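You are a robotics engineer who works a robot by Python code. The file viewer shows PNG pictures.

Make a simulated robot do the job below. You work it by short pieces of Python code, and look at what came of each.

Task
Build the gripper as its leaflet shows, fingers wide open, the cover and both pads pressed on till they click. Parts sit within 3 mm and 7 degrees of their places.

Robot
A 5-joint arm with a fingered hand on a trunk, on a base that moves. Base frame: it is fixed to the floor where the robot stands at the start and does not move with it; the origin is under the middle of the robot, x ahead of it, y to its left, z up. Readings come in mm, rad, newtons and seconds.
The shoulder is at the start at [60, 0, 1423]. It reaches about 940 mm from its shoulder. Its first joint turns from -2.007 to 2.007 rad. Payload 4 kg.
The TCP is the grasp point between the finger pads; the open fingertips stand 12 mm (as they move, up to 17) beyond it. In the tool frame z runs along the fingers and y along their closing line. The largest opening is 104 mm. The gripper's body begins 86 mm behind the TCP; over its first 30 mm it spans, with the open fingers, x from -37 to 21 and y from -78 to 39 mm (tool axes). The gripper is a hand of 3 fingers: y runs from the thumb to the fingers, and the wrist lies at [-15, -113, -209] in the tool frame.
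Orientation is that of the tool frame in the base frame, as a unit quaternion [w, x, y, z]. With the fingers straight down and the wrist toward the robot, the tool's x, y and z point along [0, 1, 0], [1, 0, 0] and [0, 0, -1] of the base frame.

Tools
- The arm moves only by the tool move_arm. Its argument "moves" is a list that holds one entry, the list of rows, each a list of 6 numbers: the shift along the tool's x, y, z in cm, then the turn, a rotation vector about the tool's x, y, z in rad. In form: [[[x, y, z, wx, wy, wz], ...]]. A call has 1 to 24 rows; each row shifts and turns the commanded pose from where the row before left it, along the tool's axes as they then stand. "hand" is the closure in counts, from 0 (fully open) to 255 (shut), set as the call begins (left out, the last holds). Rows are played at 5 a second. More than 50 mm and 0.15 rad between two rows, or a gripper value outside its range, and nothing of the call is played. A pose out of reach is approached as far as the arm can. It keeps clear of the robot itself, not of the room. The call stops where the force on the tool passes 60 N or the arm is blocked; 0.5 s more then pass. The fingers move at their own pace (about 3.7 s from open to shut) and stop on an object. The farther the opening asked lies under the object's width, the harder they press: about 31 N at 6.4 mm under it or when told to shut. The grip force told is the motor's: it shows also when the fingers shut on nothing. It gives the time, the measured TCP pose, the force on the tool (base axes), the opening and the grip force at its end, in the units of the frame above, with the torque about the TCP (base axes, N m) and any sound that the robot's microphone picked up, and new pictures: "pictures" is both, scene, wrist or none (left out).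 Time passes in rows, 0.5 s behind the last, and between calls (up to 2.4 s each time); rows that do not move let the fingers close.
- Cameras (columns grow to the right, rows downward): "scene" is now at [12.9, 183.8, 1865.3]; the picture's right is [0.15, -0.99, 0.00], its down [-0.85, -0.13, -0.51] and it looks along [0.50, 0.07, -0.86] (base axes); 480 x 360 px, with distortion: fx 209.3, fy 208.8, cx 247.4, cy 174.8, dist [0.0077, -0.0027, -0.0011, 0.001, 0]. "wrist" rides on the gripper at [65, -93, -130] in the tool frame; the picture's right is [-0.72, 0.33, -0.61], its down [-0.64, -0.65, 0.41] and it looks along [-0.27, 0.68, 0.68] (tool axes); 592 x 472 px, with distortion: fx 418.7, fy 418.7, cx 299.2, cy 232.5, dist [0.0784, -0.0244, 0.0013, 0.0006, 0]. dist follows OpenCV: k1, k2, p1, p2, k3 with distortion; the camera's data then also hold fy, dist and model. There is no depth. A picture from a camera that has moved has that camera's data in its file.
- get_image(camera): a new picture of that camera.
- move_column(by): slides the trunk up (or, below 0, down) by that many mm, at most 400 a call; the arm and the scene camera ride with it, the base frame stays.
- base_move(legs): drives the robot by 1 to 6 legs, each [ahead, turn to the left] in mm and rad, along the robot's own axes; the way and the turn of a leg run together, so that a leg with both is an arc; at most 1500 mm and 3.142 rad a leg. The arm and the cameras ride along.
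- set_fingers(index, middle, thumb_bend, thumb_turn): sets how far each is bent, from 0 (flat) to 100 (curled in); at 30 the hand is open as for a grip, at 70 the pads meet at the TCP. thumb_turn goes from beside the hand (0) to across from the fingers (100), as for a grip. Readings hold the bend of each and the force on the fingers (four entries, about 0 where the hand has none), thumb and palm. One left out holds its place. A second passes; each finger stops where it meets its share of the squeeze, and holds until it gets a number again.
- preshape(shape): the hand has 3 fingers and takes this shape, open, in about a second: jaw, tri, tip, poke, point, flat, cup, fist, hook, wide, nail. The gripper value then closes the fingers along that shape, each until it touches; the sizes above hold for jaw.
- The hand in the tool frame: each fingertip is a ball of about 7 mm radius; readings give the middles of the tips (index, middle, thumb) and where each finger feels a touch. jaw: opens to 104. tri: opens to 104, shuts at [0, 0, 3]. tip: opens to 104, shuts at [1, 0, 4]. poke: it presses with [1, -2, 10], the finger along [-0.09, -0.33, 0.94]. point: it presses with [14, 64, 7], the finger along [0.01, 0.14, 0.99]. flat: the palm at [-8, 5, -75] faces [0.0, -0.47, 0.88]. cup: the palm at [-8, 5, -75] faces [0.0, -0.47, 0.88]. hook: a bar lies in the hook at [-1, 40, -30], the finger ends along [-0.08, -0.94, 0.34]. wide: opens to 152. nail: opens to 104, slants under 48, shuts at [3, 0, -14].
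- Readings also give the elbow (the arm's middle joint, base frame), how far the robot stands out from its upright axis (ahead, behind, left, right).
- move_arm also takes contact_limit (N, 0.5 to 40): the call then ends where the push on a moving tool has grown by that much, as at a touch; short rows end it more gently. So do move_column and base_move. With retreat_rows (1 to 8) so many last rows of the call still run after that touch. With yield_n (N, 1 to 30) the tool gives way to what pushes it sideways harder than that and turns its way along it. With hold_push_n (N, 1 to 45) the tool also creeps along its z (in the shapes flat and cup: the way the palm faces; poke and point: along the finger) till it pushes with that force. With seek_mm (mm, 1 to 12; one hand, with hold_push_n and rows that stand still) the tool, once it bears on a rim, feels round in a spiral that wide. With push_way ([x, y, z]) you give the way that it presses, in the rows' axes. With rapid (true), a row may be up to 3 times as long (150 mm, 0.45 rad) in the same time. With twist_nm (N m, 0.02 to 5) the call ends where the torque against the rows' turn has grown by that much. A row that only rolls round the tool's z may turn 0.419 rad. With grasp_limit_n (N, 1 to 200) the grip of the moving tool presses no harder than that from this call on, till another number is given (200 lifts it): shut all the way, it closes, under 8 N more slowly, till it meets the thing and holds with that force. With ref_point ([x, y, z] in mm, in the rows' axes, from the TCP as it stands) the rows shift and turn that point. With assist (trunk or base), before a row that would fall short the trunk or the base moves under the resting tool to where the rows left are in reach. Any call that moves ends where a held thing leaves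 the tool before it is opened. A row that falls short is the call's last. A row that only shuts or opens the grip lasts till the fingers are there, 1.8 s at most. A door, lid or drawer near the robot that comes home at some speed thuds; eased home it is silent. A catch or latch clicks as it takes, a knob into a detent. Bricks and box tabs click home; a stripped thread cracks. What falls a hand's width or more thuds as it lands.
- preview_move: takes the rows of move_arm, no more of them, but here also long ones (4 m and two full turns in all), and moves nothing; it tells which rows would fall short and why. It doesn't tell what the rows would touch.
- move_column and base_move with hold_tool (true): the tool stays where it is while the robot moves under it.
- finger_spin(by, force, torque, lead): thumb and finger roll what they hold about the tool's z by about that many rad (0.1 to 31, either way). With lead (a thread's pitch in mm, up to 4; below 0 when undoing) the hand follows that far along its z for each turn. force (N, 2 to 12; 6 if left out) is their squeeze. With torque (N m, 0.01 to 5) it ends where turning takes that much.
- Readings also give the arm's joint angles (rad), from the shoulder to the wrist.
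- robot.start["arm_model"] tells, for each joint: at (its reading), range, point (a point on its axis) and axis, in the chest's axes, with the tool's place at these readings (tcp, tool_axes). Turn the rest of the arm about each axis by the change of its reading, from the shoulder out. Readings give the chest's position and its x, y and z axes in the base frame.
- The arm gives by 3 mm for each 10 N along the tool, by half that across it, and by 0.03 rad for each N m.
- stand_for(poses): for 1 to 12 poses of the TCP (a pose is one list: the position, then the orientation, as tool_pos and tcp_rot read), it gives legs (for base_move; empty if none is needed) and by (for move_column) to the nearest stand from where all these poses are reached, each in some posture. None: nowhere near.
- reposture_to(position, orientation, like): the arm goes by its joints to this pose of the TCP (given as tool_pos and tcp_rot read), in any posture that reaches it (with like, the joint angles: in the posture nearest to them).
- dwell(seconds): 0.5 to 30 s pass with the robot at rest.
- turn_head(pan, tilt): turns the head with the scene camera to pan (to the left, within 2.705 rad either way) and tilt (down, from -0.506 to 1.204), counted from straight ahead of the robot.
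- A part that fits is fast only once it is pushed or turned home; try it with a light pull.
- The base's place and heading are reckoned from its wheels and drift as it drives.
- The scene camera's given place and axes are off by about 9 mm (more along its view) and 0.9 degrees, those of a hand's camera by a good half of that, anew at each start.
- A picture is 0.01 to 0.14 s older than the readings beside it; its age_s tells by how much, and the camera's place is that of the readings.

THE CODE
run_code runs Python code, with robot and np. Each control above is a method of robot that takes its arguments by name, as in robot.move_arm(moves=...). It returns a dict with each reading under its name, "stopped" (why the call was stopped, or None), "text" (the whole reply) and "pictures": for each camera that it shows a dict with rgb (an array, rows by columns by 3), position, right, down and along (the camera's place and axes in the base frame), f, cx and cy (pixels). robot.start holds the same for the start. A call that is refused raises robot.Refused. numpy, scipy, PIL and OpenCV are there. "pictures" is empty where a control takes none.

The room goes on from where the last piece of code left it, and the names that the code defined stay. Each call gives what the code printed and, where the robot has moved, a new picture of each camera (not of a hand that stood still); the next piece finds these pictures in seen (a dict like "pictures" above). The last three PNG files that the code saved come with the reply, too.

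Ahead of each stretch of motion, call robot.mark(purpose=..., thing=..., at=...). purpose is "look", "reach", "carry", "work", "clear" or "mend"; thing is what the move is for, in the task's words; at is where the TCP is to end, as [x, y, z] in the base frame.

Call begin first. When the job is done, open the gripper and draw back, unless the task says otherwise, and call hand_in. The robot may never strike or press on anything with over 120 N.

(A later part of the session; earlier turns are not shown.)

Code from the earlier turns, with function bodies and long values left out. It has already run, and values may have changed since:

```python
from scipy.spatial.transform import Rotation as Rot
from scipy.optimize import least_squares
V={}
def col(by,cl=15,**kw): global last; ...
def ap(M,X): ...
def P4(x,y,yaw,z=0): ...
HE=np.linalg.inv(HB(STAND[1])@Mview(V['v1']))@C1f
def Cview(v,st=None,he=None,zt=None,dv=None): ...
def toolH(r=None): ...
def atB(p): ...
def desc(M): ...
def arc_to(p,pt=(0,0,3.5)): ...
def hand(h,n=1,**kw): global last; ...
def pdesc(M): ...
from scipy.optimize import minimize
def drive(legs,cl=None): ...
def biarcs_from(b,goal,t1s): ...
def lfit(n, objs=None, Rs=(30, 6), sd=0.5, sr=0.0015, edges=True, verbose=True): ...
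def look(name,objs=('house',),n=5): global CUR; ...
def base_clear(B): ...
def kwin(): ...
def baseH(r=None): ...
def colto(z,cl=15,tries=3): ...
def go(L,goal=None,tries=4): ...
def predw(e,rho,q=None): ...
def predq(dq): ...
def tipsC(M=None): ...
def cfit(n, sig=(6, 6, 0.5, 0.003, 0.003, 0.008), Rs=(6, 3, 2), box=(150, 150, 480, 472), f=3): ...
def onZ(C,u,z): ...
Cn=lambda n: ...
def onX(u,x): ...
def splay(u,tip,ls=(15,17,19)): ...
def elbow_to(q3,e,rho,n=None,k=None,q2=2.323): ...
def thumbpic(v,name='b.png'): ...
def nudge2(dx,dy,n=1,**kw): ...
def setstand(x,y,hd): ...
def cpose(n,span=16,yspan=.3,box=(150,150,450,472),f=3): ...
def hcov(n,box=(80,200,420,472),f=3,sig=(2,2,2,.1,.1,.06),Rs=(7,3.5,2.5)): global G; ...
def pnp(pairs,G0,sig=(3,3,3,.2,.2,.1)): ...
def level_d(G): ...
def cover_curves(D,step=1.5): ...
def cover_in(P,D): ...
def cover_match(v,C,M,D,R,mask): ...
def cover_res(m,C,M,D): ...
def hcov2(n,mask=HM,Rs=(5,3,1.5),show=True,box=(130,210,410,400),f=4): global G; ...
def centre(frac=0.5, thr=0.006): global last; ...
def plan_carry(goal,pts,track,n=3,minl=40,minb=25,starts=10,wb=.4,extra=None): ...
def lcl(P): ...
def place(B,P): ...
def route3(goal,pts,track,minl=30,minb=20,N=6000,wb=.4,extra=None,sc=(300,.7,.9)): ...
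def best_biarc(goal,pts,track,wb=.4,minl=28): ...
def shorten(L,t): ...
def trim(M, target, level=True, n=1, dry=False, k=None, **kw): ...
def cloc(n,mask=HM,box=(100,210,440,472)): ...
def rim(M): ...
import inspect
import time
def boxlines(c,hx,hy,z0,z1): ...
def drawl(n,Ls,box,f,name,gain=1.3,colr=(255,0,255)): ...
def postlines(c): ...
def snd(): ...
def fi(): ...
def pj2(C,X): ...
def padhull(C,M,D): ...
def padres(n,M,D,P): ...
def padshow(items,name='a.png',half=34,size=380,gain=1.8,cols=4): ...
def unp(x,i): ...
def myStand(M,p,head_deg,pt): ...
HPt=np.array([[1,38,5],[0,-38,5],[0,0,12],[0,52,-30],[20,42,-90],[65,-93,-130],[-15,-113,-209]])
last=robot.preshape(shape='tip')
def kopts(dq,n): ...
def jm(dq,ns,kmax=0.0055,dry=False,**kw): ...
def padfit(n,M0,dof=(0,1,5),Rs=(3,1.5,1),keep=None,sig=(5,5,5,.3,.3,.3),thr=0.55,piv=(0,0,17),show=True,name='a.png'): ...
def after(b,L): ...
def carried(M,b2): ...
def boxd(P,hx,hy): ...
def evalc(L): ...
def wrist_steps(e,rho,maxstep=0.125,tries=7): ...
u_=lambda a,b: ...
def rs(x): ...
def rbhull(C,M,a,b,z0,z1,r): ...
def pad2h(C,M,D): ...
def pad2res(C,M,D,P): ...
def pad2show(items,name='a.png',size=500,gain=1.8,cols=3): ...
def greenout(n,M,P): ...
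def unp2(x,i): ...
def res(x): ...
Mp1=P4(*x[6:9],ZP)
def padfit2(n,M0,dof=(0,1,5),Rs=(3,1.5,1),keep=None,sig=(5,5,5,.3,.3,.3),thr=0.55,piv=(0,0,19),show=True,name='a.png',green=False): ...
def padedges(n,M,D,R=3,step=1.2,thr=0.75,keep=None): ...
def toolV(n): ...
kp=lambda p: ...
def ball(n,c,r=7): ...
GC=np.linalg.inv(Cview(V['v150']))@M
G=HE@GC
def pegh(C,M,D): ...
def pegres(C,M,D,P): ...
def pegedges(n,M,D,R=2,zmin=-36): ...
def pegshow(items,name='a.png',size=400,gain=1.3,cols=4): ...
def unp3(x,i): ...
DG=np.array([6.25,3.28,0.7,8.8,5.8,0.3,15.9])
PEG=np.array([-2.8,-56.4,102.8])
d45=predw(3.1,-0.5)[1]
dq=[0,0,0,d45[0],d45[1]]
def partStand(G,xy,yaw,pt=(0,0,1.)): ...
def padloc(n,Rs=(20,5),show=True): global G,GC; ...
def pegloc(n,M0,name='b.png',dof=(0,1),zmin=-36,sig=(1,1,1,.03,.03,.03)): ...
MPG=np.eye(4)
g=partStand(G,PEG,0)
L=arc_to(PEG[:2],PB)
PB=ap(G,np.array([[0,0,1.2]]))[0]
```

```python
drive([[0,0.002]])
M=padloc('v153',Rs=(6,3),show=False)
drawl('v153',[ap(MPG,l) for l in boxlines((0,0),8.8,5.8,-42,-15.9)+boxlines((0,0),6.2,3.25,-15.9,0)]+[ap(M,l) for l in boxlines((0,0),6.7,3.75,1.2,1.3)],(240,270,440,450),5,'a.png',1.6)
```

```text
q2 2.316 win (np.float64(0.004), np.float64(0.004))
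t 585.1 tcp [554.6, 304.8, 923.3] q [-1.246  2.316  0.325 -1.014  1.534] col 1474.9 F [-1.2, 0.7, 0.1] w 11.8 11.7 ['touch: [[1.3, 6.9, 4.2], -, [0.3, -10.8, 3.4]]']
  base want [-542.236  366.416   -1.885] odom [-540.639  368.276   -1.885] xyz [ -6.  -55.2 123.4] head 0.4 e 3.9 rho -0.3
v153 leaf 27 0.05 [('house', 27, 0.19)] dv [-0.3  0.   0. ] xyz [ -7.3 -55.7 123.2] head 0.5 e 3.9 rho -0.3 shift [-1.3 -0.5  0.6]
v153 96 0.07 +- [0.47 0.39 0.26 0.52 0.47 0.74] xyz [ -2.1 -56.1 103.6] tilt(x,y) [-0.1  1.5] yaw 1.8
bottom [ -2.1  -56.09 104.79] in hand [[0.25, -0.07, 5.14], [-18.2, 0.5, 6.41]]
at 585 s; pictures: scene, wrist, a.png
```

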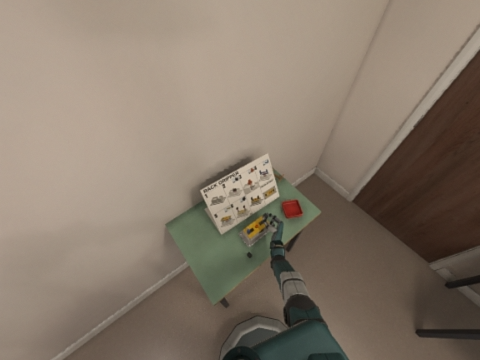

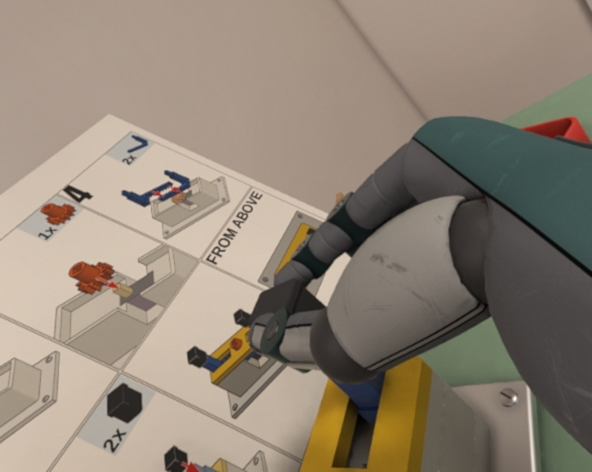

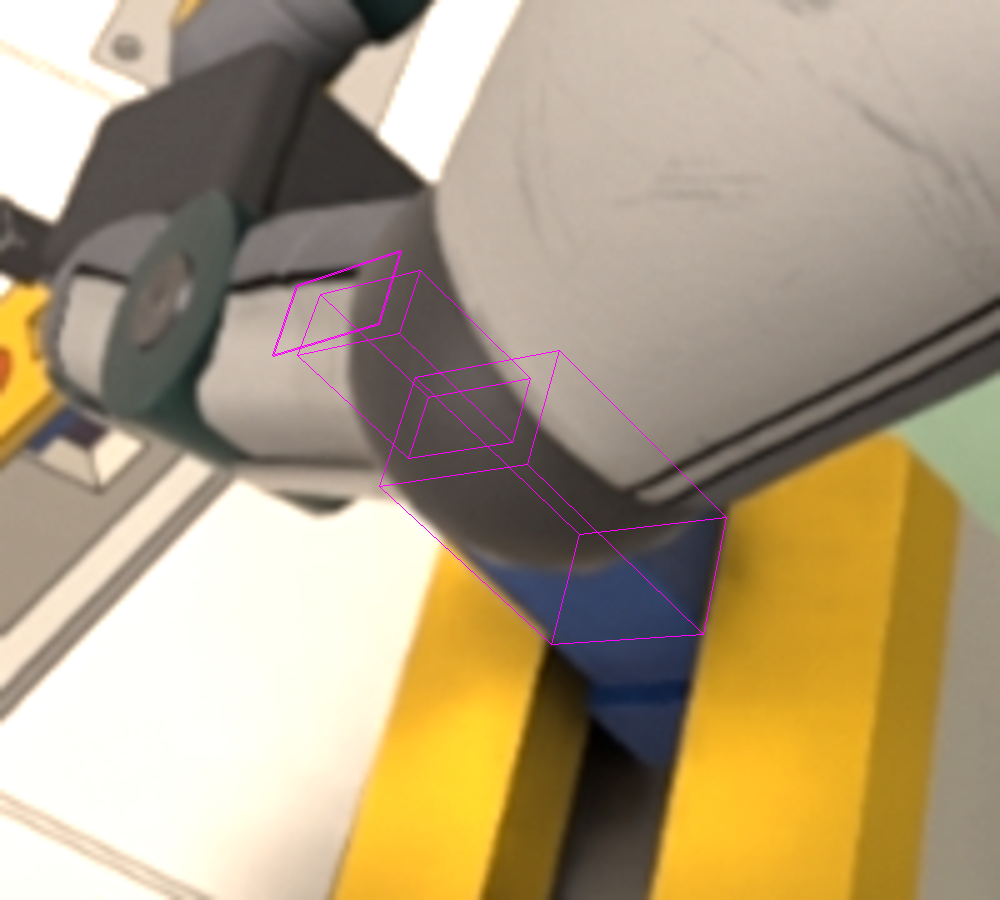

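```python
colto(last['chest position'][2]-15,2.2); fi(); snd()
M=padloc('v154',Rs=(8,3),show=False)
def dshow(n,M,MP=None,name='a.png',box=(240,260,440,440)):
    MP=MPG if MP is None else MP
    drawl(n,[ap(MP,l) for l in boxlines((0,0),8.8,5.8,-42,-15.9)+boxlines((0,0),6.2,3.25,-15.9,0)]+[ap(M,l) for l in boxlines((0,0),6.7,3.75,1.2,1.3)+boxlines((0,0),11,8.2,23.8,23.9)],box,5,name,1.5)
dshow('v154',M)
```

```text
q2 2.316 win (np.float64(0.004), np.float64(0.004))
t 586.1 tcp [555.0, 304.5, 922.7] q [-1.246  2.316  0.325 -1.014  1.534] col 1473.1 F [-0.4, 0.5, 0.3] w 11.8 12.0 ['touch: [[1.2, 6.9, 4.3], -, [-0.1, -11.2, 2.7]]', "stopped: the arm was blocked (arm near the robot's body); the commanded pose is now the measured one"]
q2 2.316 win (np.float64(0.004), np.float64(0.004))
t 587.1 tcp [555.0, 303.5, 920.4] q [-1.246  2.316  0.323 -1.012  1.534] col 1470.2 F [0.2, -0.3, 0.7] w 11.8 12.0 ['touch: [[1.3, 7.7, 4.5], -, [-0.7, -11.1, 3.1]]', "stopped: the arm was blocked (arm near the robot's body); the commanded pose is now the measured one"]
q2 2.316 win (np.float64(0.004), np.float64(0.004))
t 588.3 tcp [555.2, 303.7, 910.3] q [-1.246  2.316  0.325 -1.016  1.534] col 1461.1 F [-0.6, 0.6, 2.0] w 11.8 12.0 ['touch: [[1.1, 7.0, 4.3], -, [-0.4, -11.4, 2.9]]']
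['ft_force: [-0.6, 0.6, 2.0]', 'wrist_torque: [0.01, 0.01, 0.0]', 'bend: [66.0, 100.0, 63.0, 100.0]', 'finger forces: [12.8, 0.0, 0.1, 0.0, 12.3, 0.0]', 'fingertips: [[0.4, 11.2, 4.2], [-8.6, -3.6, -57.9], [-0.4, -16.1, 2.9]]', 'touch: [[1.1, 7.0, 4.3], -, [-0.4, -11.4, 2.9]]']
[]
v154 leaf 32 0.05 [('house', 27, 0.4)] dv [-0.7  0.   0. ] xyz [ -6.9 -55.8 109.4] head 0.5 e 3.8 rho -0.3 shift [ 2.   0.8 -0.1]
v154 106 0.07 +- [0.42 0.33 0.22 0.48 0.47 0.68] xyz [ -0.6 -56.2  90.3] tilt(x,y) [-2.9  1.3] yaw 1.3
bottom [ -0.62 -56.2   91.46] in hand [[0.72, -0.03, 5.31], [-17.65, 0.48, 7.45]]
at 588 s; pictures: scene, wrist, a.png
```

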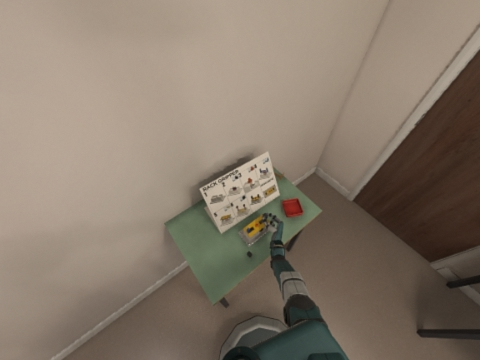

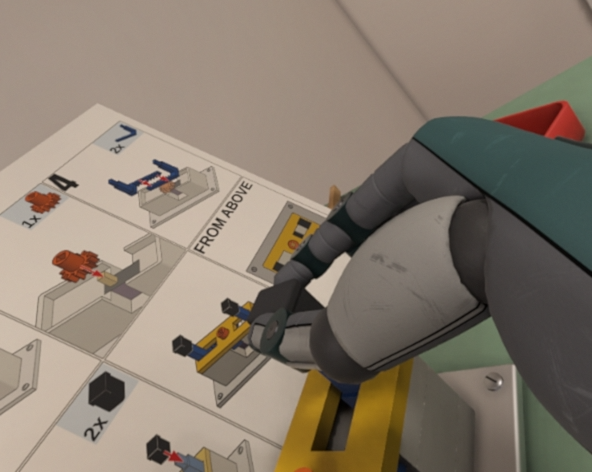

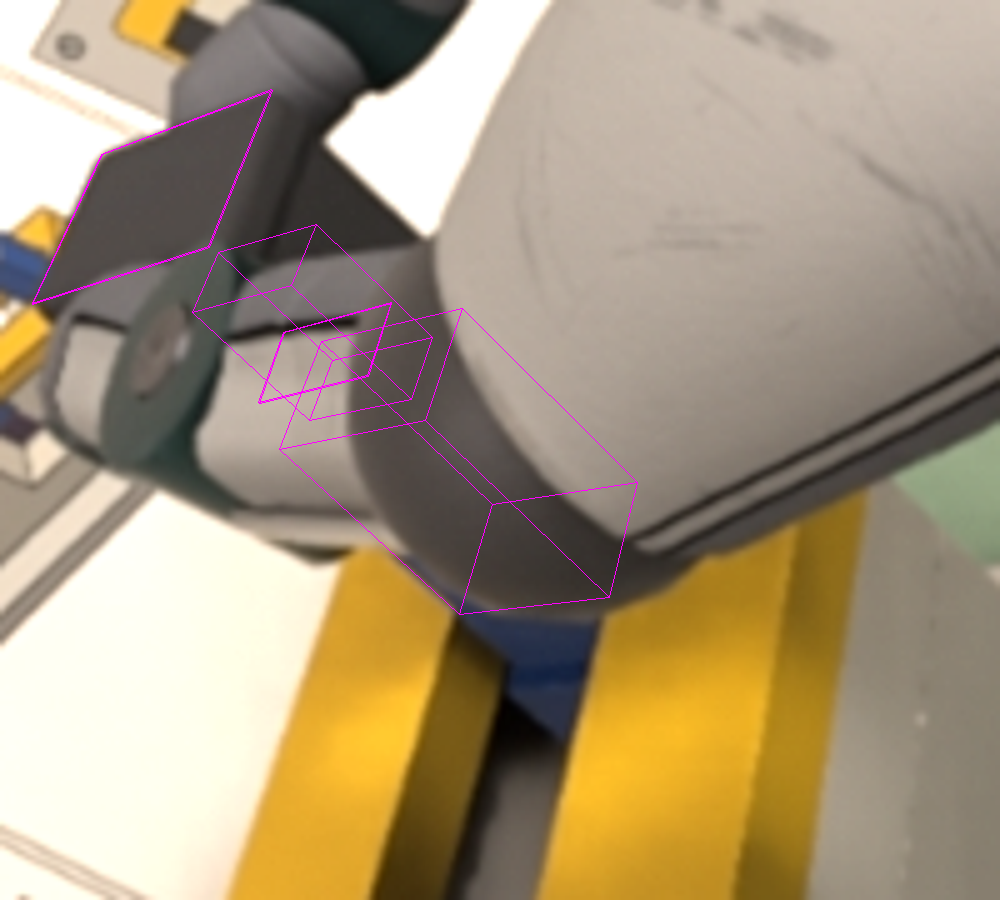

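```python
robot.mark(purpose="work", thing="pad", at=list(map(float,atB([-6,-56,103]))))
col(-14,11); fi(); snd()
M=padloc('v155',Rs=(8,3),show=False); dshow('v155',M)
```

```text
t 590.1 tcp [557.4, 302.7, 902.6] q [-1.246  2.3    0.344 -1.028  1.536] col 1445.8 F [-0.5, 0.6, 6.4] w 11.9 12.3 ['touch: [[0.9, 7.0, 4.7], -, [4.2, -11.6, 2.6]]', 'heard: snap', 'stopped: the force on the tool changed by as much as was asked; the commanded pose is now the measured one']
['ft_force: [-0.5, 0.6, 6.4]', 'wrist_torque: [0.01, 0.01, 0.04]', 'bend: [66.0, 100.0, 63.0, 100.0]', 'finger forces: [11.7, 0.0, 0.0, 0.0, 12.3, 0.1]', 'fingertips: [[0.4, 11.2, 4.2], [-8.6, -3.6, -57.9], [3.2, -16.0, 2.9]]', 'touch: [[0.9, 7.0, 4.7], -, [4.2, -11.6, 2.6]]']
['heard: snap']
v155 leaf 37 0.05 [('house', 22, 0.48)] dv [-0.1 -0.   0. ] xyz [ -5.3 -57.3 100.3] head 0.5 e 3.3 rho 0.0 shift [-1.1 -1.  -0.1]
v155 36 0.11 +- [0.51 0.43 0.3  1.23 1.34 1.62] xyz [  1.1 -57.6  80.8] tilt(x,y) [-2.8  2.3] yaw 1.2
bottom [  1.05 -57.58  81.98] in hand [[0.24, -0.44, 5.46], [-18.15, 0.29, 7.4]]
at 590 s; pictures: scene, wrist, a.png
```

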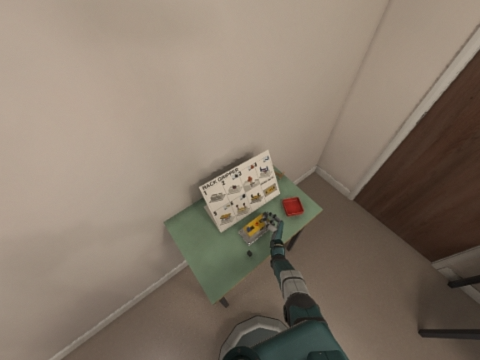

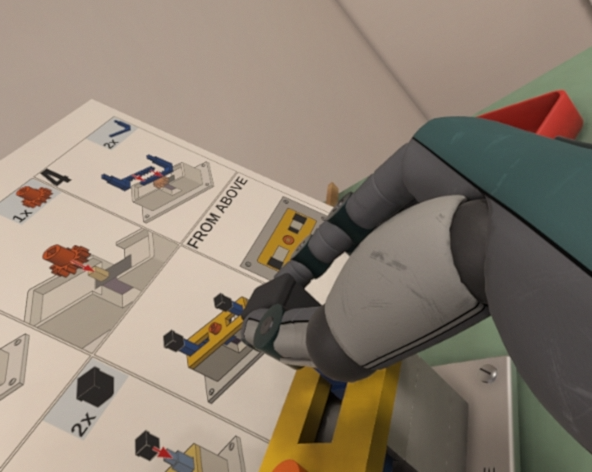

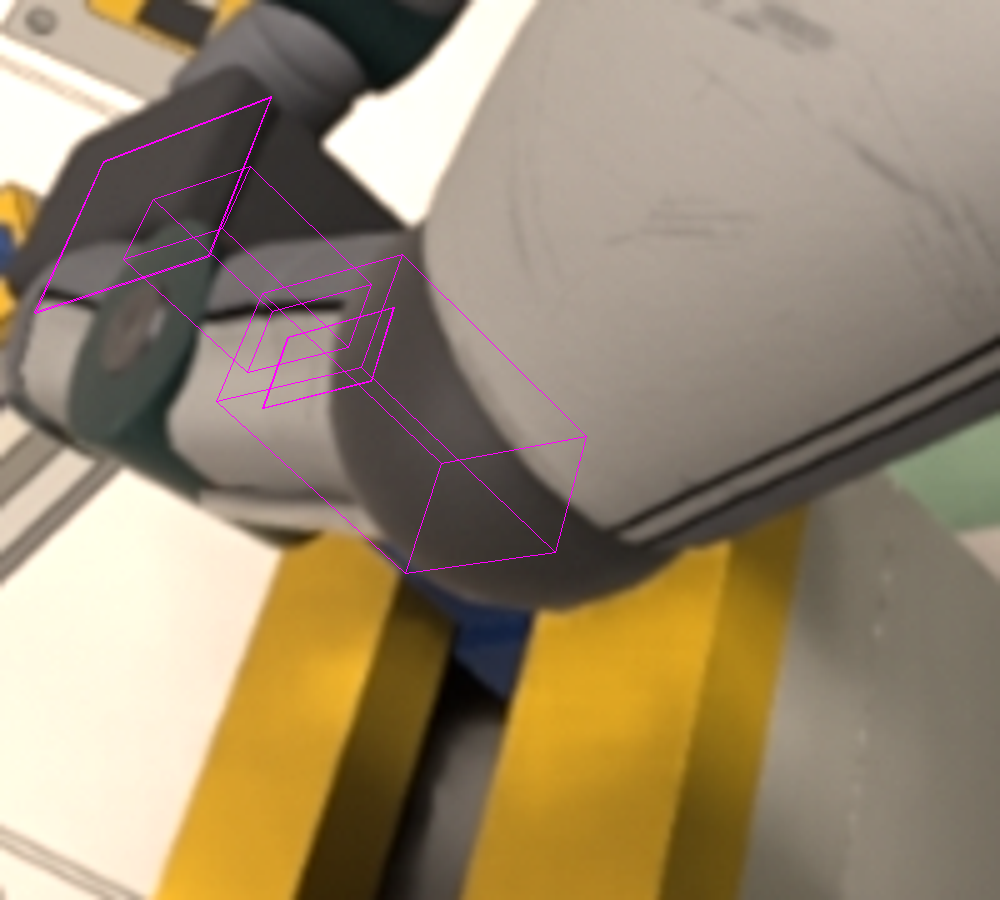

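```python
kp2=lambda p:(p[1]<302) or (p[0]<252 and p[1]<316)
M=padfit2('v155',P4(0,-56.5,0,84.3),dof=(0,1,2,3,4,5),keep=kp2,sig=(2,2,1,.05,.05,.05),Rs=(5,2,1))
print(np.round(ap(M,np.array([[0,0,1.2],[0,0,17]])),2))
```

```text
v155 98 0.06 +- [0.85 0.69 0.41 0.49 0.46 0.89] xyz [  0.3 -56.9  84.5] tilt(x,y) [ 0.7 -1.3] yaw 1.5
[[  0.33 -56.88  85.73]
 [  0.52 -57.25 101.52]]
at 590 s; pictures: a.png
```

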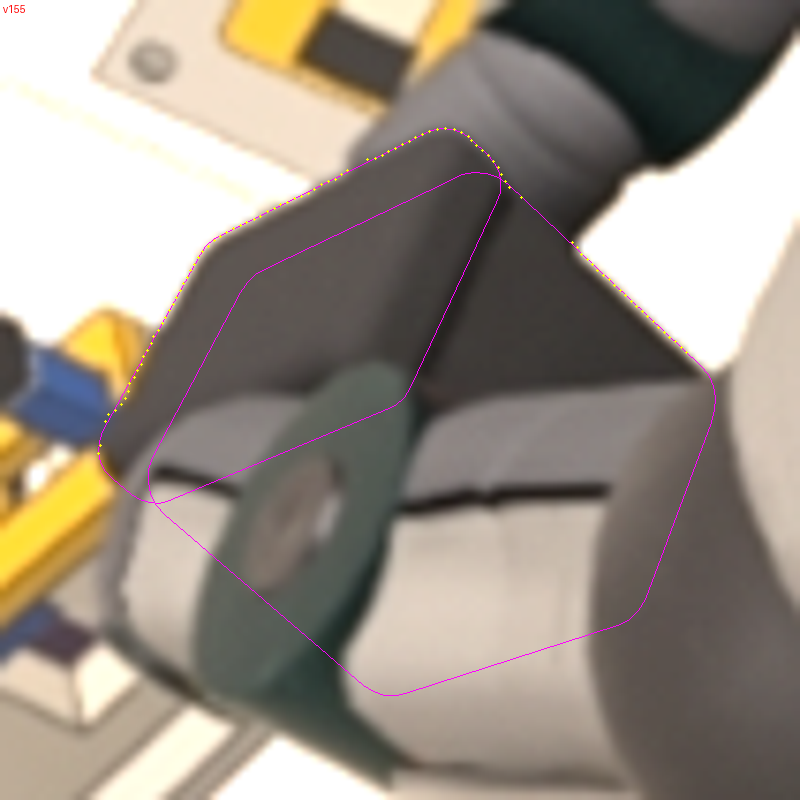

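```python
robot.mark(purpose="work", thing="pad", at=list(map(float,atB([-5,-57,106]))))
col(10,8); fi(); snd()
look('v156',('house',)); lfit('v156',Rs=(8,3))
M=padfit2('v156',P4(0,-56.5,0,84.8),dof=(0,1,2,3,4,5),keep=kp,sig=(2,2,1,.05,.05,.05),Rs=(5,2,1))
print(np.round(ap(M,np.array([[0,0,1.2],[0,0,17]])),2))
```

```text
t 591.3 tcp [558.3, 302.7, 908.5] q [-1.248  2.309  0.332 -1.019  1.536] col 1457.1 F [-1.9, 1.8, -2.3] w 11.4 11.9 ['touch: [[0.8, 6.9, 3.6], -, [0.4, -11.5, 3.1]]', 'heard: pop']
['ft_force: [-1.9, 1.8, -2.3]', 'wrist_torque: [0.02, -0.01, 0.01]', 'bend: [66.0, 100.0, 63.0, 100.0]', 'finger forces: [10.3, 0.0, 0.0, 0.0, 12.9, 0.0]', 'fingertips: [[0.4, 11.2, 4.2], [-8.6, -3.6, -57.9], [0.5, -17.4, 2.9]]', 'touch: [[0.8, 6.9, 3.6], -, [0.4, -11.5, 3.1]]']
['heard: pop']
v156 leaf 34 0.05 [('house', 26, 0.3)] dv [-0.2  0.   0. ] xyz [ -5.1 -56.8 108.1] head 0.5 e 3.6 rho -0.2 shift [-0.8 -0.1 -0.9]
v156 31 0.05 +- [1.17 1.01 0.68 1.88 2.22 2.82] xyz [ -0.3 -56.8  84.8] tilt(x,y) [1.4 1.4] yaw 0.1
[[ -0.25 -56.75  85.97]
 [  0.13 -56.35 101.76]]
at 591 s; pictures: scene, wrist, a.png
```

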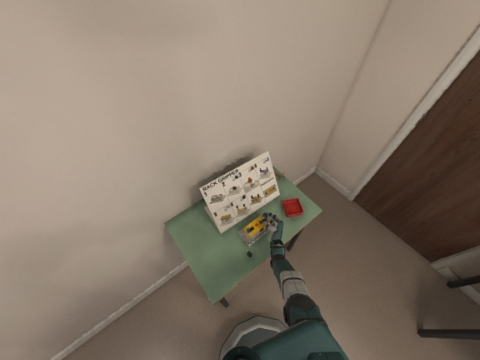

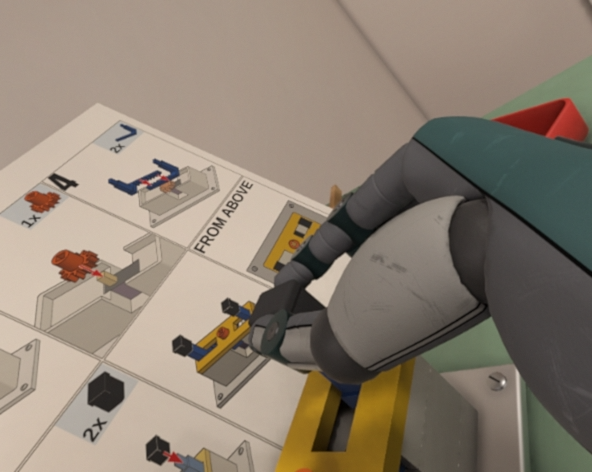

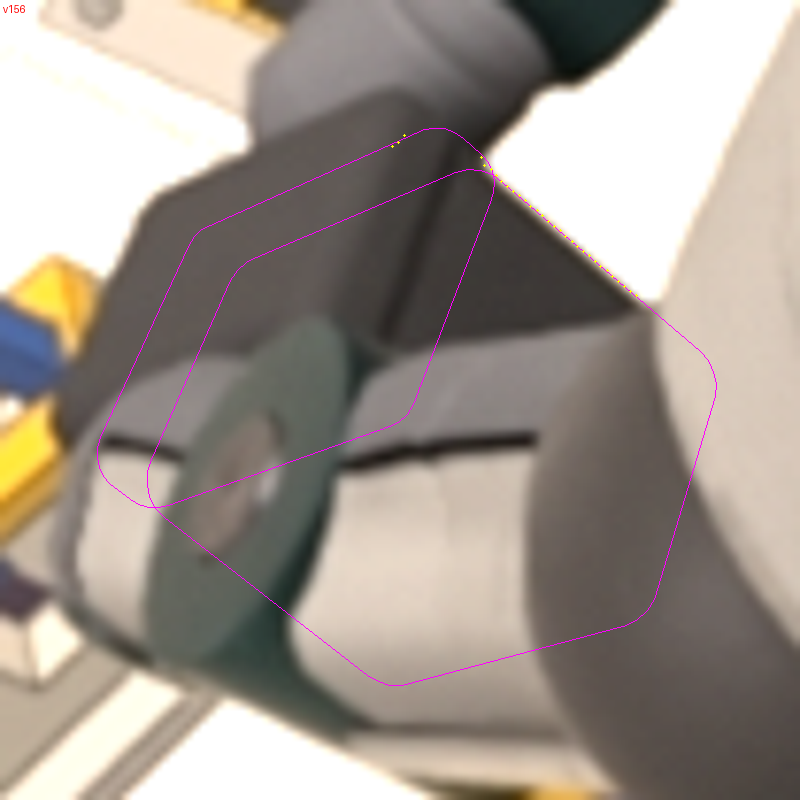

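```python
M=padfit2('v156',Cview(V['v156'])@GC,dof=(0,1,2,3,4,5),keep=kp,sig=(1,1,1,.05,.05,.05),Rs=(3,2,1),show=False)
print(np.round(ap(M,np.array([[0,0,1.2],[0,0,17]])),2))
def coverlines(z=53.3):
    Ls=boxlines((0,0),28.77,67.54,z,z+7.8)
    for s in(-1,1): Ls+=boxlines((0,s*41.2),9.775,21.35,z,z+7.8)
    return Ls+boxlines((0,0),47.8,89.7,3.8,3.9)
for n,nm in (('v154','a.png'),('v155','b.png'),('v156','c.png')):
    drawl(n,coverlines()+boxlines((0,-56.4),8.8,5.8,53,85.5),(260,335,530,472),4,nm,1.5)
print(last['text'])
```

```text
v156 99 0.07 +- [0.62 0.5  0.33 0.53 0.49 0.79] xyz [  0.4 -57.   88.3] tilt(x,y) [0.7 1.4] yaw 1.2
[[  0.38 -56.98  89.47]
 [  0.58 -56.59 105.27]]
t: 591.3
tool_pos: [558.3, 302.7, 908.5]
tcp_rot: [-0.174, 0.705, 0.185, 0.663]
ft_force: [-1.9, 1.8, -2.3]
wrist_torque: [0.02, -0.01, 0.01]
grip_width: 11.4
grasp_force: 11.9
shape: tip
bend: [66.0, 100.0, 63.0, 100.0]
finger forces: [10.3, 0.0, 0.0, 0.0, 12.9, 0.0]
fingertips: [[0.4, 11.2, 4.2], [-8.6, -3.6, -57.9], [0.5, -17.4, 2.9]]
touch: [[0.8, 6.9, 3.6], -, [0.4, -11.5, 3.1]]
joint angles: [-1.248, 2.309, 0.0, 0.332, 0.0, -1.019, 1.536]
elbow: [115.6, 325.6, 1198.7]
trunk travel left (down, up): [-970.0, 20.0]
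robot x, y, heading: [-118.3, 415.6, -1.38]
stands out: [306.0, 286.0, 661.0, 326.0]
chest position: [-115.8, 416.0, 1457.1]
chest axes: [[0.1886, -0.982, 0.0001], [0.982, 0.1886, -0.0005], [0.0005, 0.0002, 1.0]]
head pan, tilt: [1.201, 0.951]
heard: pop
stops so far: 72
at 591 s; pictures: a.png, b.png, c.png
```

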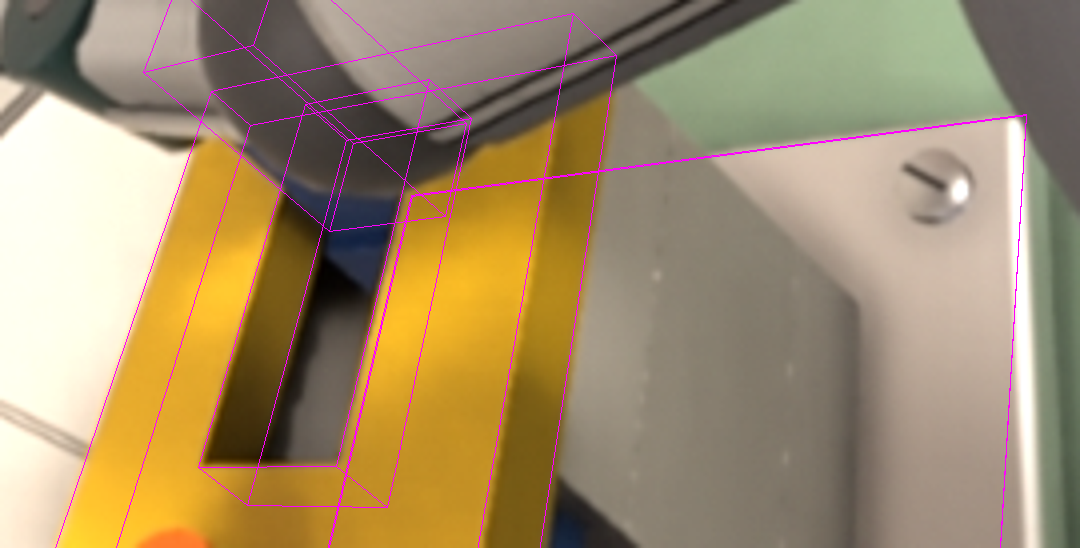

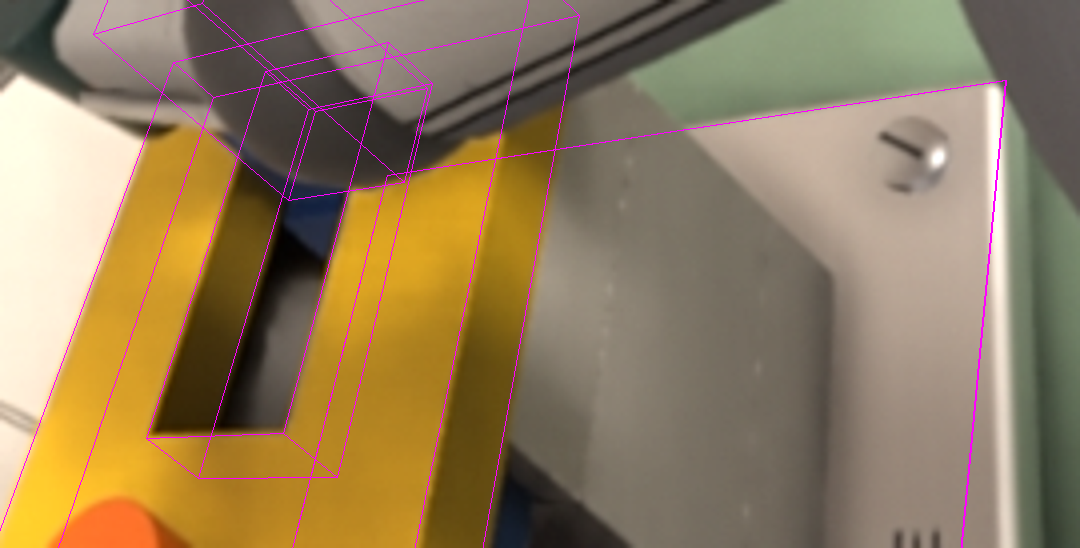

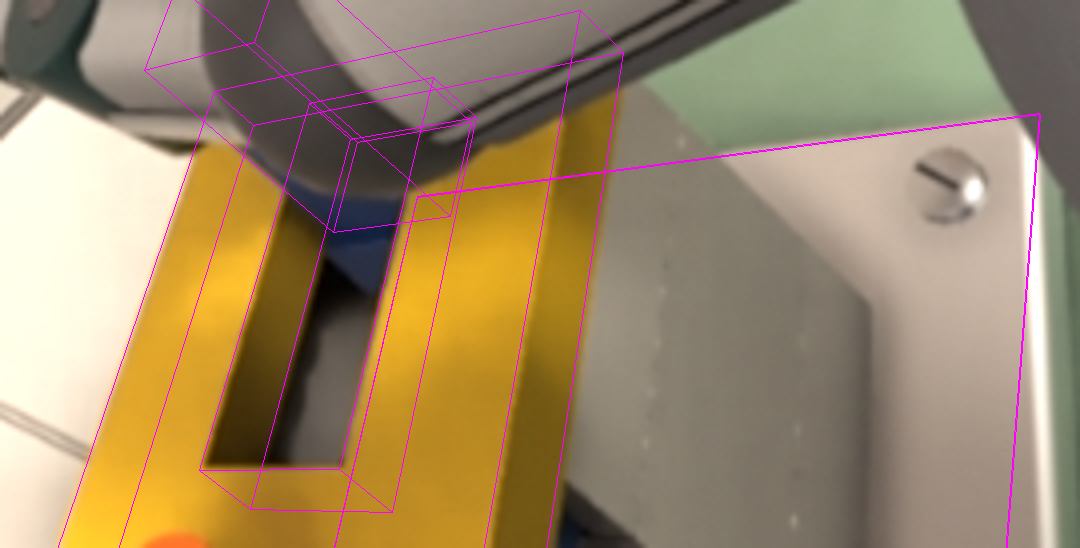

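```python
robot.mark(purpose="mend", thing="pad", at=list(map(float,atB([-5,-57,103]))))
colto(1462,6); snd()
centre()
col(-19,11); fi(); snd()
look('v157',('house',)); lfit('v157',Rs=(8,3))
M=padfit2('v157',P4(0.3,-56.9,0.02,84.5),dof=(0,1,2,3,4,5),keep=kp2,sig=(2,2,1,.05,.05,.05),Rs=(5,2,1))
print(np.round(ap(M,np.array([[0,0,1.2],[0,0,17]])),2))
```

```text
q2 2.309 win (np.float64(0.0), np.float64(0.018))
t 591.6 tcp [558.2, 302.7, 908.7] q [-1.248  2.309  0.332 -1.019  1.536] col 1457.0 F [-2.0, 2.7, -2.9] w 11.4 11.7 ['touch: [[1.6, 7.2, 4.6], -, [-0.2, -11.6, 2.6]]']
t 592.4 tcp [558.5, 302.7, 908.9] q [-1.248  2.311  0.325 -1.018  1.536] col 1456.6 F [-1.9, 2.0, -1.4] w 11.4 11.9 ['touch: [[0.4, 7.3, 4.3], -, [0.0, -10.9, 2.8]]', "stopped: the arm was blocked (arm near the robot's body); the commanded pose is now the measured one"]
q2 2.311 win (np.float64(-0.01), np.float64(0.014))
t 593.2 tcp [557.2, 304.8, 913.6] q [-1.248  2.313  0.326 -1.018  1.536] col 1460.9 F [-1.1, 2.5, -2.5] w 11.4 11.7 ['touch: [[1.1, 5.8, 4.6], -, [-0.3, -11.4, 2.9]]']
[]
q2 2.313 win (np.float64(-0.014), np.float64(0.014))
t 595.2 tcp [559.0, 303.9, 901.9] q [-1.248  2.302  0.339 -1.031  1.538] col 1443.5 F [-4.1, 0.7, 5.6] w 11.4 11.8 ['touch: [[1.3, 5.7, 3.1], -, [2.7, -11.6, 3.3]]', 'heard: snap', 'stopped: the force on the tool changed by as much as was asked; the commanded pose is now the measured one']
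['ft_force: [-4.1, 0.7, 5.6]', 'wrist_torque: [0.01, -0.01, 0.06]', 'bend: [67.0, 100.0, 64.0, 100.0]', 'finger forces: [11.3, 0.1, 0.0, 0.0, 13.3, 0.1]', 'fingertips: [[1.1, 9.7, 3.9], [-8.6, -3.6, -57.9], [2.7, -17.3, 3.5]]', 'touch: [[1.3, 5.7, 3.1], -, [2.7, -11.6, 3.3]]']
['heard: snap']
v157 leaf 35 0.04 [('house', 28, 0.73)] dv [ 1.2  0.  -0.1] xyz [ -3.9 -57.8 101.1] head 0.5 e 2.8 rho 0.2 shift [ 2.1 -0.7 -0.9]
v157 96 0.07 +- [0.96 0.79 0.46 0.47 0.47 0.89] xyz [  1.2 -56.8  84.6] tilt(x,y) [ 1.2 -1.1] yaw 1.1
[[  1.27 -56.81  85.83]
 [  1.59 -57.1  101.62]]
at 595 s; pictures: scene, wrist, a.png
```

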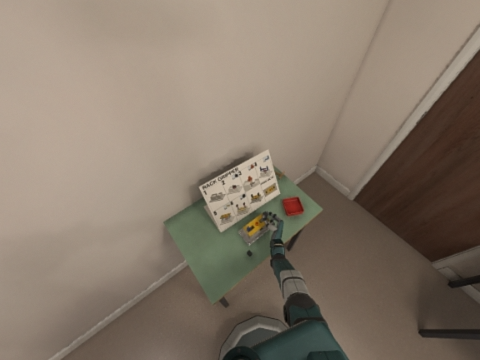

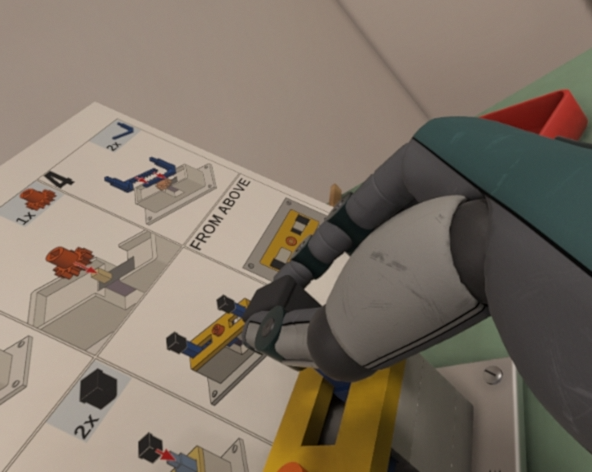

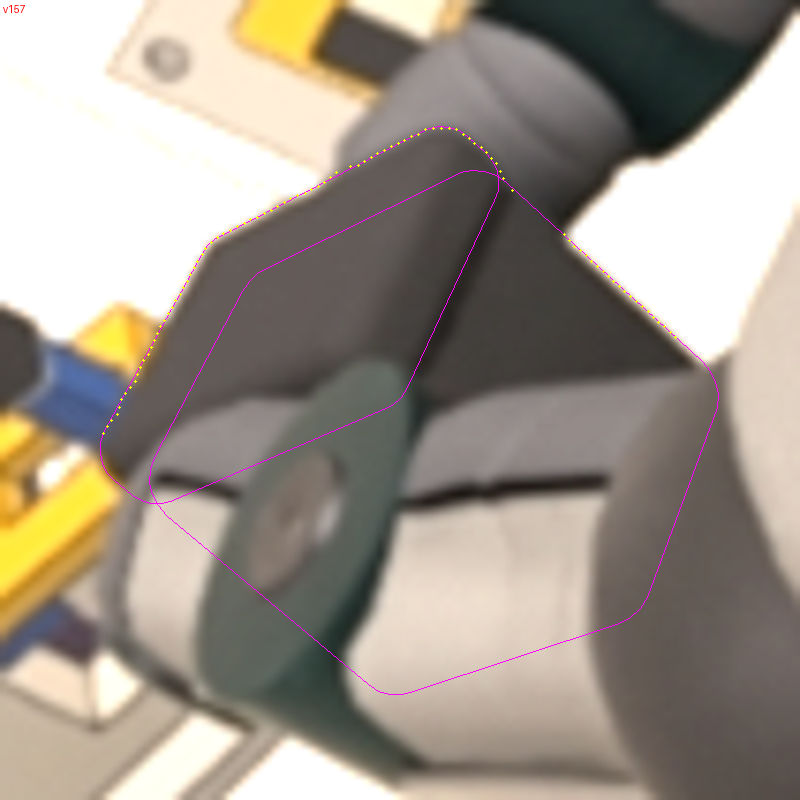

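```python
robot.mark(purpose="clear", thing="pad", at=list(map(float,atB([-30,-35,125]))))
hand(150,1); fi(); snd()
look('v158',('house',)); lfit('v158',Rs=(10,3))
M=padfit2('v158',P4(0.5,-56.7,0.0,84.5),dof=(0,1,2,3,4,5),keep=lambda p:p[1]<335,sig=(2,2,1,.05,.05,.05),Rs=(5,2,1))
print(np.round(ap(M,np.array([[0,0,1.2],[0,0,17]])),2))
```

```text
t 596.9 tcp [559.9, 303.2, 900.9] q [-1.248  2.297  0.347 -1.035  1.536] col 1445.0 F [0.3, -0.1, 0.5] w 43.2 0.0 ['mean force: [-1.29, 0.02, 1.95]']
   [[0.3, 28.7, 3.3], [-9.2, -3.8, -48.1], [0.0, -30.0, 3.2]] [0.1, 0.0, 0.0, 0.1, 0.1, 0.1]
['ft_force: [0.3, -0.1, 0.5]', 'wrist_torque: [-0.02, 0.04, 0.0]', 'bend: [53.0, 93.0, 53.0, 100.0]', 'finger forces: [0.1, 0.0, 0.0, 0.1, 0.1, 0.1]', 'fingertips: [[0.3, 28.7, 3.3], [-9.2, -3.8, -48.1], [0.0, -30.0, 3.2]]']
[]
v158 leaf 33 0.04 [('house', 20, 0.5)] dv [-0.8 -0.   0. ] xyz [ -3.5 -58.1 100.7] head 0.5 e 3.0 rho 0.2 shift [-2.9 -0.5  0.2]
v158 152 0.07 +- [0.37 0.28 0.19 0.4  0.4  0.64] xyz [  0.2 -56.4  84.9] tilt(x,y) [ 0.4 -0.4] yaw 0.9
[[  0.23 -56.39  86.09]
 [  0.33 -56.49 101.89]]
at 597 s; pictures: scene, wrist, a.png
```

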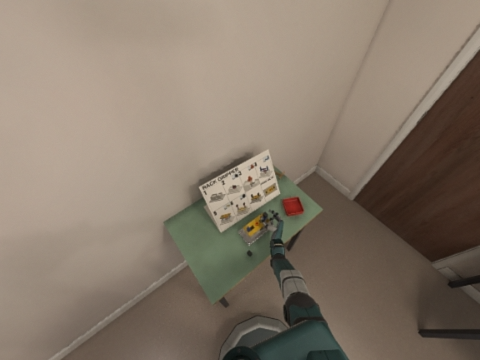

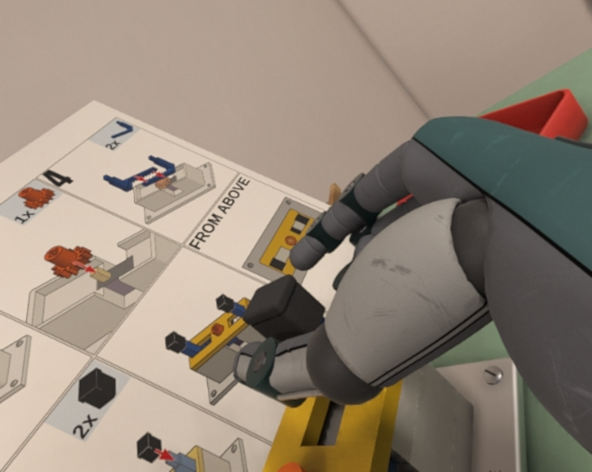

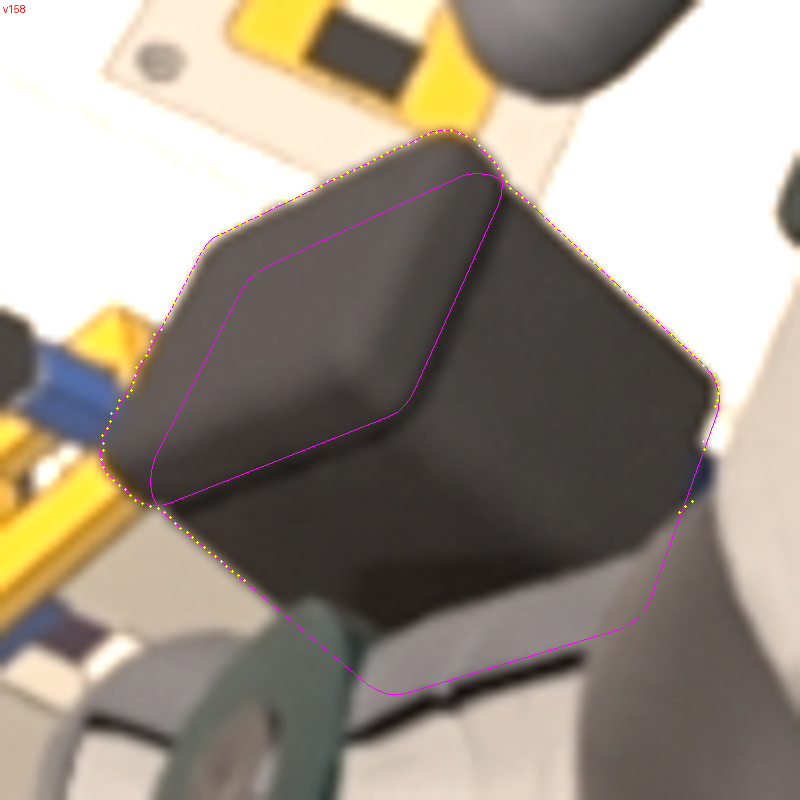

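```python
Mt=predw(3.9,-0.2)[0]; print(desc(Mt))
PCq=np.array([0.3,-0.2,4.2])
PEG2=np.array([0.1,54.6,101.9])
gF=myStand(Mt,PEG2,-0.8,np.array([-18,0.3,6.3])); print('gF',gF,base_clear(gF[None]))
for hd in (5,0,-5,-10):
    g=myStand(Mt,Mp1[:2,3],hd,PCq); print(hd,g,base_clear(g[None]))
    best_biarc(g,HPt,(0,0,0))
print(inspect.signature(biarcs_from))
for d3 in (0.2,0.3,0.35,0.4):
    print(d3,desc(predq([0,0.02,d3-0.04,-d3+0.02,0])))
```

```text
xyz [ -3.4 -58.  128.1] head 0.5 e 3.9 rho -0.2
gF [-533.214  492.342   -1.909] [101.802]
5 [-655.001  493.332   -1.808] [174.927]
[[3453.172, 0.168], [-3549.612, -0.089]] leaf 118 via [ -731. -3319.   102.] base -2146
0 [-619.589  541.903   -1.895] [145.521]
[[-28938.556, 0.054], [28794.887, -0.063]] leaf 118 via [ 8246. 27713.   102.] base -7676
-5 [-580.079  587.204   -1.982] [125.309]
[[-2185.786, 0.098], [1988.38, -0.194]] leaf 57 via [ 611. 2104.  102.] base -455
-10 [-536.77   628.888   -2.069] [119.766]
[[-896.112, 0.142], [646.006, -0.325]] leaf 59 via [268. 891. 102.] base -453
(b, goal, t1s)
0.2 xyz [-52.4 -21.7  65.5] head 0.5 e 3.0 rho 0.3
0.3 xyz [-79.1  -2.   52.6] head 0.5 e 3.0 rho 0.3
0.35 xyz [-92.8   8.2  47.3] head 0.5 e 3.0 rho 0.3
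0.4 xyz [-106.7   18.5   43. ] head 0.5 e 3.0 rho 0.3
at 597 s; pictures: none, as the robot has not moved
```

```python
LOW=np.array([[-28,30,-65,12],[-28,0,-70,12],[-28,35,-100,12],[-28,-30,-80,15],[-28,-60,-90,20],[-15,-53,-129,33],[-15,-113,-209,42]],float)
FRONT=np.array([[0,36,10],[0,-36,10],[0,50,-30],[0,-58,-35]],float)
def states(b,L,n=10):
    S=[]
    for s,t in L:
        for u in np.linspace(0,1,n+1)[1:]: S.append(after(b,[[s*u,t*u]]))
        b=S[-1]
    return np.array(S)
def myroute(b0,g,Mloc,z,starts=60,seed=0,wb=0.4,nleg=3,obs=((0,55,14),(0,-56,15)),minb=35,show=3):
    lo=ap(Mloc,LOW[:,:3])[:,:2]; fr=ap(Mloc,FRONT)[:,:2]; tc=Mloc[:2,3]
    def W(S,P):
        c,s=np.cos(S[:,2])[:,None],np.sin(S[:,2])[:,None]; return np.stack([S[:,:1]+c*P[:,0]-s*P[:,1],S[:,1:2]+s*P[:,0]+c*P[:,1]],-1)
    def ev(x):
        L=x.reshape(-1,2)*[300,1]; S=states(b0,L); T_=W(np.vstack([b0,S]),tc[None])[:,0]
        path=np.linalg.norm(np.diff(T_,axis=0),axis=1).sum(); F=W(S,fr); Lo=W(S,lo)
        leaf=np.maximum(88.8+0.58*(z-15)+0.046*F[...,1]-F[...,0],F[...,1]-175).min(1)
        pg=np.min([(np.linalg.norm(Lo-o[:2],axis=-1)-LOW[:,3]-o[2]).min(1) for o in np.array(obs,float)],0)
        return L,S,path,leaf,pg,base_clear(S),T_
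    rng=np.random.default_rng(seed); out=[]
    for i in range(starts):
        x0=rng.normal(size=2*nleg)*np.tile([0.8,0.35],nleg)
        try:
            r=minimize(lambda x:(lambda e:(e[2]+wb*np.sqrt(e[0][:,0]**2+100).sum())/300)(ev(x)),x0,method='SLSQP',options=dict(maxiter=40),constraints=[dict(type='eq',fun=lambda x:(after(b0,x.reshape(-1,2)*[300,1])-g)*[.01,.01,3]),dict(type='ineq',fun=lambda x:(lambda e:np.r_[e[3]-35,e[4]-15,e[5]-minb]/100)(ev(x)))])
        except Exception: continue
        e=ev(r.x)
        if np.abs((e[1][-1]-g)*[1,1,500]).max()<1 and e[3].min()>33 and e[4].min()>13 and e[5].min()>minb-2: out.append((r.fun*300,e))
    out.sort(key=lambda o:o[0]); lastc=-1e9; k=0
    for c,e in out:
        if c-lastc<5: continue
        lastc=c; k+=1
        print(round(c),'path',round(e[2]),np.round(e[0],3).tolist(),'leaf',round(e[3].min()),'peg',round(e[4].min()),'base',round(e[5].min()),np.round(e[6][::5]).astype(int).tolist())
        if k>=show: break
    return out[0][1][0].tolist() if out else None
Mloc=np.linalg.inv(P4(*baseH()))@Mt
t0=time.time()
for hd in (2,-6):
    g=myStand(Mt,Mp1[:2,3],hd,PCq); print('hd',hd)
    myroute(baseH(),g,Mloc,125,starts=10)
    print(' back'); myroute(g,gF,Mloc,125,starts=10)
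print(time.time()-t0)
```

```text
hd 2
1190 path 778 [[400.871, 0.212], [35.873, 0.44], [-592.008, -0.626]] leaf 53 peg 15 base 102 [[-3, -58], [-13, -192], [-9, -327], [42, -203], [65, -71], [-24, 8], [-85, 112]]
 back
1107 path 752 [[437.326, 0.341], [-439.986, -0.828], [-2.172, 0.438]] leaf 149 peg 51 base 102 [[-85, 112], [-68, -3], [-31, -113], [-134, -143], [-241, -130], [-113, -50], [-5, 55]]
1164 path 872 [[368.502, 0.464], [-153.72, -0.751], [-208.882, 0.238]] leaf 107 peg 15 base 102 [[-85, 112], [-37, 68], [20, 36], [-71, -126], [-215, -244], [-101, -101], [-5, 55]]
1422 path 1216 [[-237.808, -1.131], [-45.771, 0.78], [229.043, 0.302]] leaf 149 peg 51 base 35 [[-85, 112], [-327, -20], [-602, -1], [-315, 5], [-52, 119], [-31, 85], [-5, 55]]
hd -6
1152 path 740 [[354.349, 0.17], [43.886, 0.42], [-631.312, -0.703]] leaf 55 peg 15 base 101 [[-3, -58], [-17, -181], [-20, -305], [34, -195], [64, -75], [-27, 5], [-85, 112]]
 back
999 path 856 [[-127.561, 0.288], [170.239, 0.356], [57.1, -0.553]] leaf 43 peg 15 base 35 [[-85, 112], [1, 247], [68, 392], [111, 419], [150, 454], [100, 244], [-5, 55]]
1034 path 685 [[478.593, 0.544], [-376.419, -0.813], [-14.666, 0.359]] leaf 104 peg 15 base 102 [[-85, 112], [-42, 32], [21, -33], [-81, -97], [-200, -116], [-95, -39], [-5, 55]]
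1225 path 1083 [[-120.48, -0.181], [-10.059, 0.732], [220.708, -0.46]] leaf 59 peg 20 base 35 [[-85, 112], [-104, 124], [-121, 137], [57, 319], [158, 552], [105, 294], [-5, 55]]
8.261305093765259
at 597 s; pictures: none, as the robot has not moved
```

```python
print(kwin())
d45=predw(4.0,-0.2)[1]; print(d45)
for dq2 in (0.0,0.01,0.02):
    dq=[0,dq2,0.5-2*dq2,-0.5+dq2+d45[0],d45[1]]
    print(dq2,desc(predq(dq))); jm(dq,(10,14,20),dry=True)
```

```text
q2 2.297 win (np.float64(0.02), np.float64(0.048))
(np.float64(0.020000000000000052), np.float64(0.04800000000000008))
[ 0.02  -0.005]
0.0 xyz [-136.4   40.6   35.8] head 0.5 e 4.0 rho -0.2
10 ............|............
14 ............|............
20 ............|............
choice None
0.01 xyz [-135.6   40.    33.9] head 0.5 e 4.0 rho -0.2
10 ............|............
14 ............|............
20 ............|............
choice None
0.02 xyz [-134.8   39.4   32.1] head 0.5 e 4.0 rho -0.2
10 ............|............
14 ............|............
20 ............|............
choice None
at 597 s; pictures: scene, wrist
```

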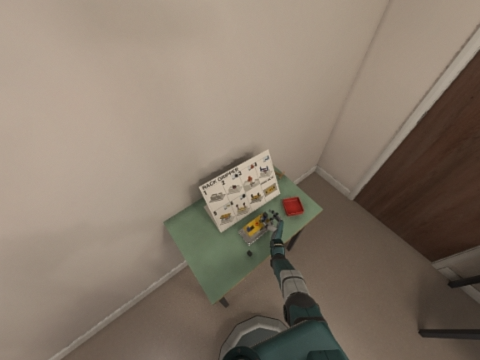

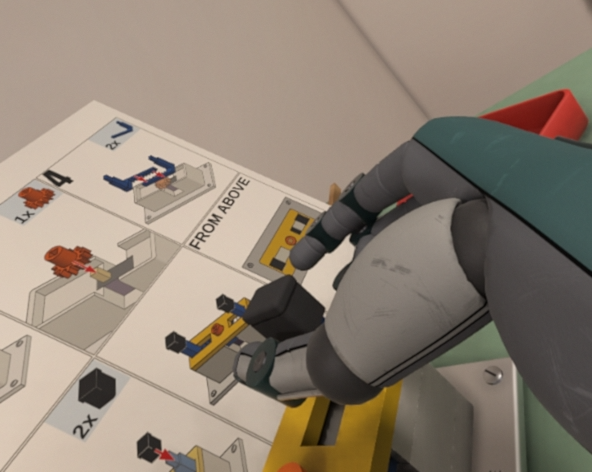

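```python
colto(1470,4); snd()
print(kwin())
d45=predw(4.0,-0.2)[1]; print(d45)
for dq2 in (-0.01,0.0,0.01):
    dq=[0,dq2,0.5-2*dq2,-0.5+dq2+d45[0],d45[1]]
    print(dq2,desc(predq(dq))); jm(dq,(10,14,20),dry=True)
```

```text
q2 2.297 win (np.float64(0.02), np.float64(0.048))
t 597.5 tcp [559.8, 303.3, 900.9] q [-1.248  2.297  0.347 -1.035  1.536] col 1445.0 F [-0.2, 0.3, 0.8] w 43.5 0.2 ["stopped in row 1: the arm was blocked (arm near the robot's body); the commanded pose is now the measured one"]
t 599.5 tcp [559.4, 303.6, 926.3] q [-1.248  2.297  0.347 -1.033  1.536] col 1468.8 F [1.1, -0.7, 0.0] w 43.5 0.0 []
[]
q2 2.297 win (np.float64(0.002), np.float64(0.028))
(np.float64(0.0020000000000000365), np.float64(0.02800000000000006))
[ 0.018 -0.005]
-0.01 xyz [-137.7   40.6   61.6] head 0.5 e 4.0 rho -0.2
10 ............|.......ooooo
14 ............|.........ooo
20 ............|.........oo.
choice None
0.0 xyz [-136.8   40.    59.6] head 0.5 e 4.0 rho -0.2
10 ............|...oooooooo.
14 ............|..ooooooo..o
20 ............|..oooooooo..
choice (0.0068000000000000005, 14, 0.004)
0.01 xyz [-136.    39.4   57.7] head 0.5 e 4.0 rho -0.2
10 ............|............
14 ............|.oo...o.....
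20 ............Ooooo........
choice (0.005, 20, 0.001)
at 600 s; pictures: scene, wrist
```

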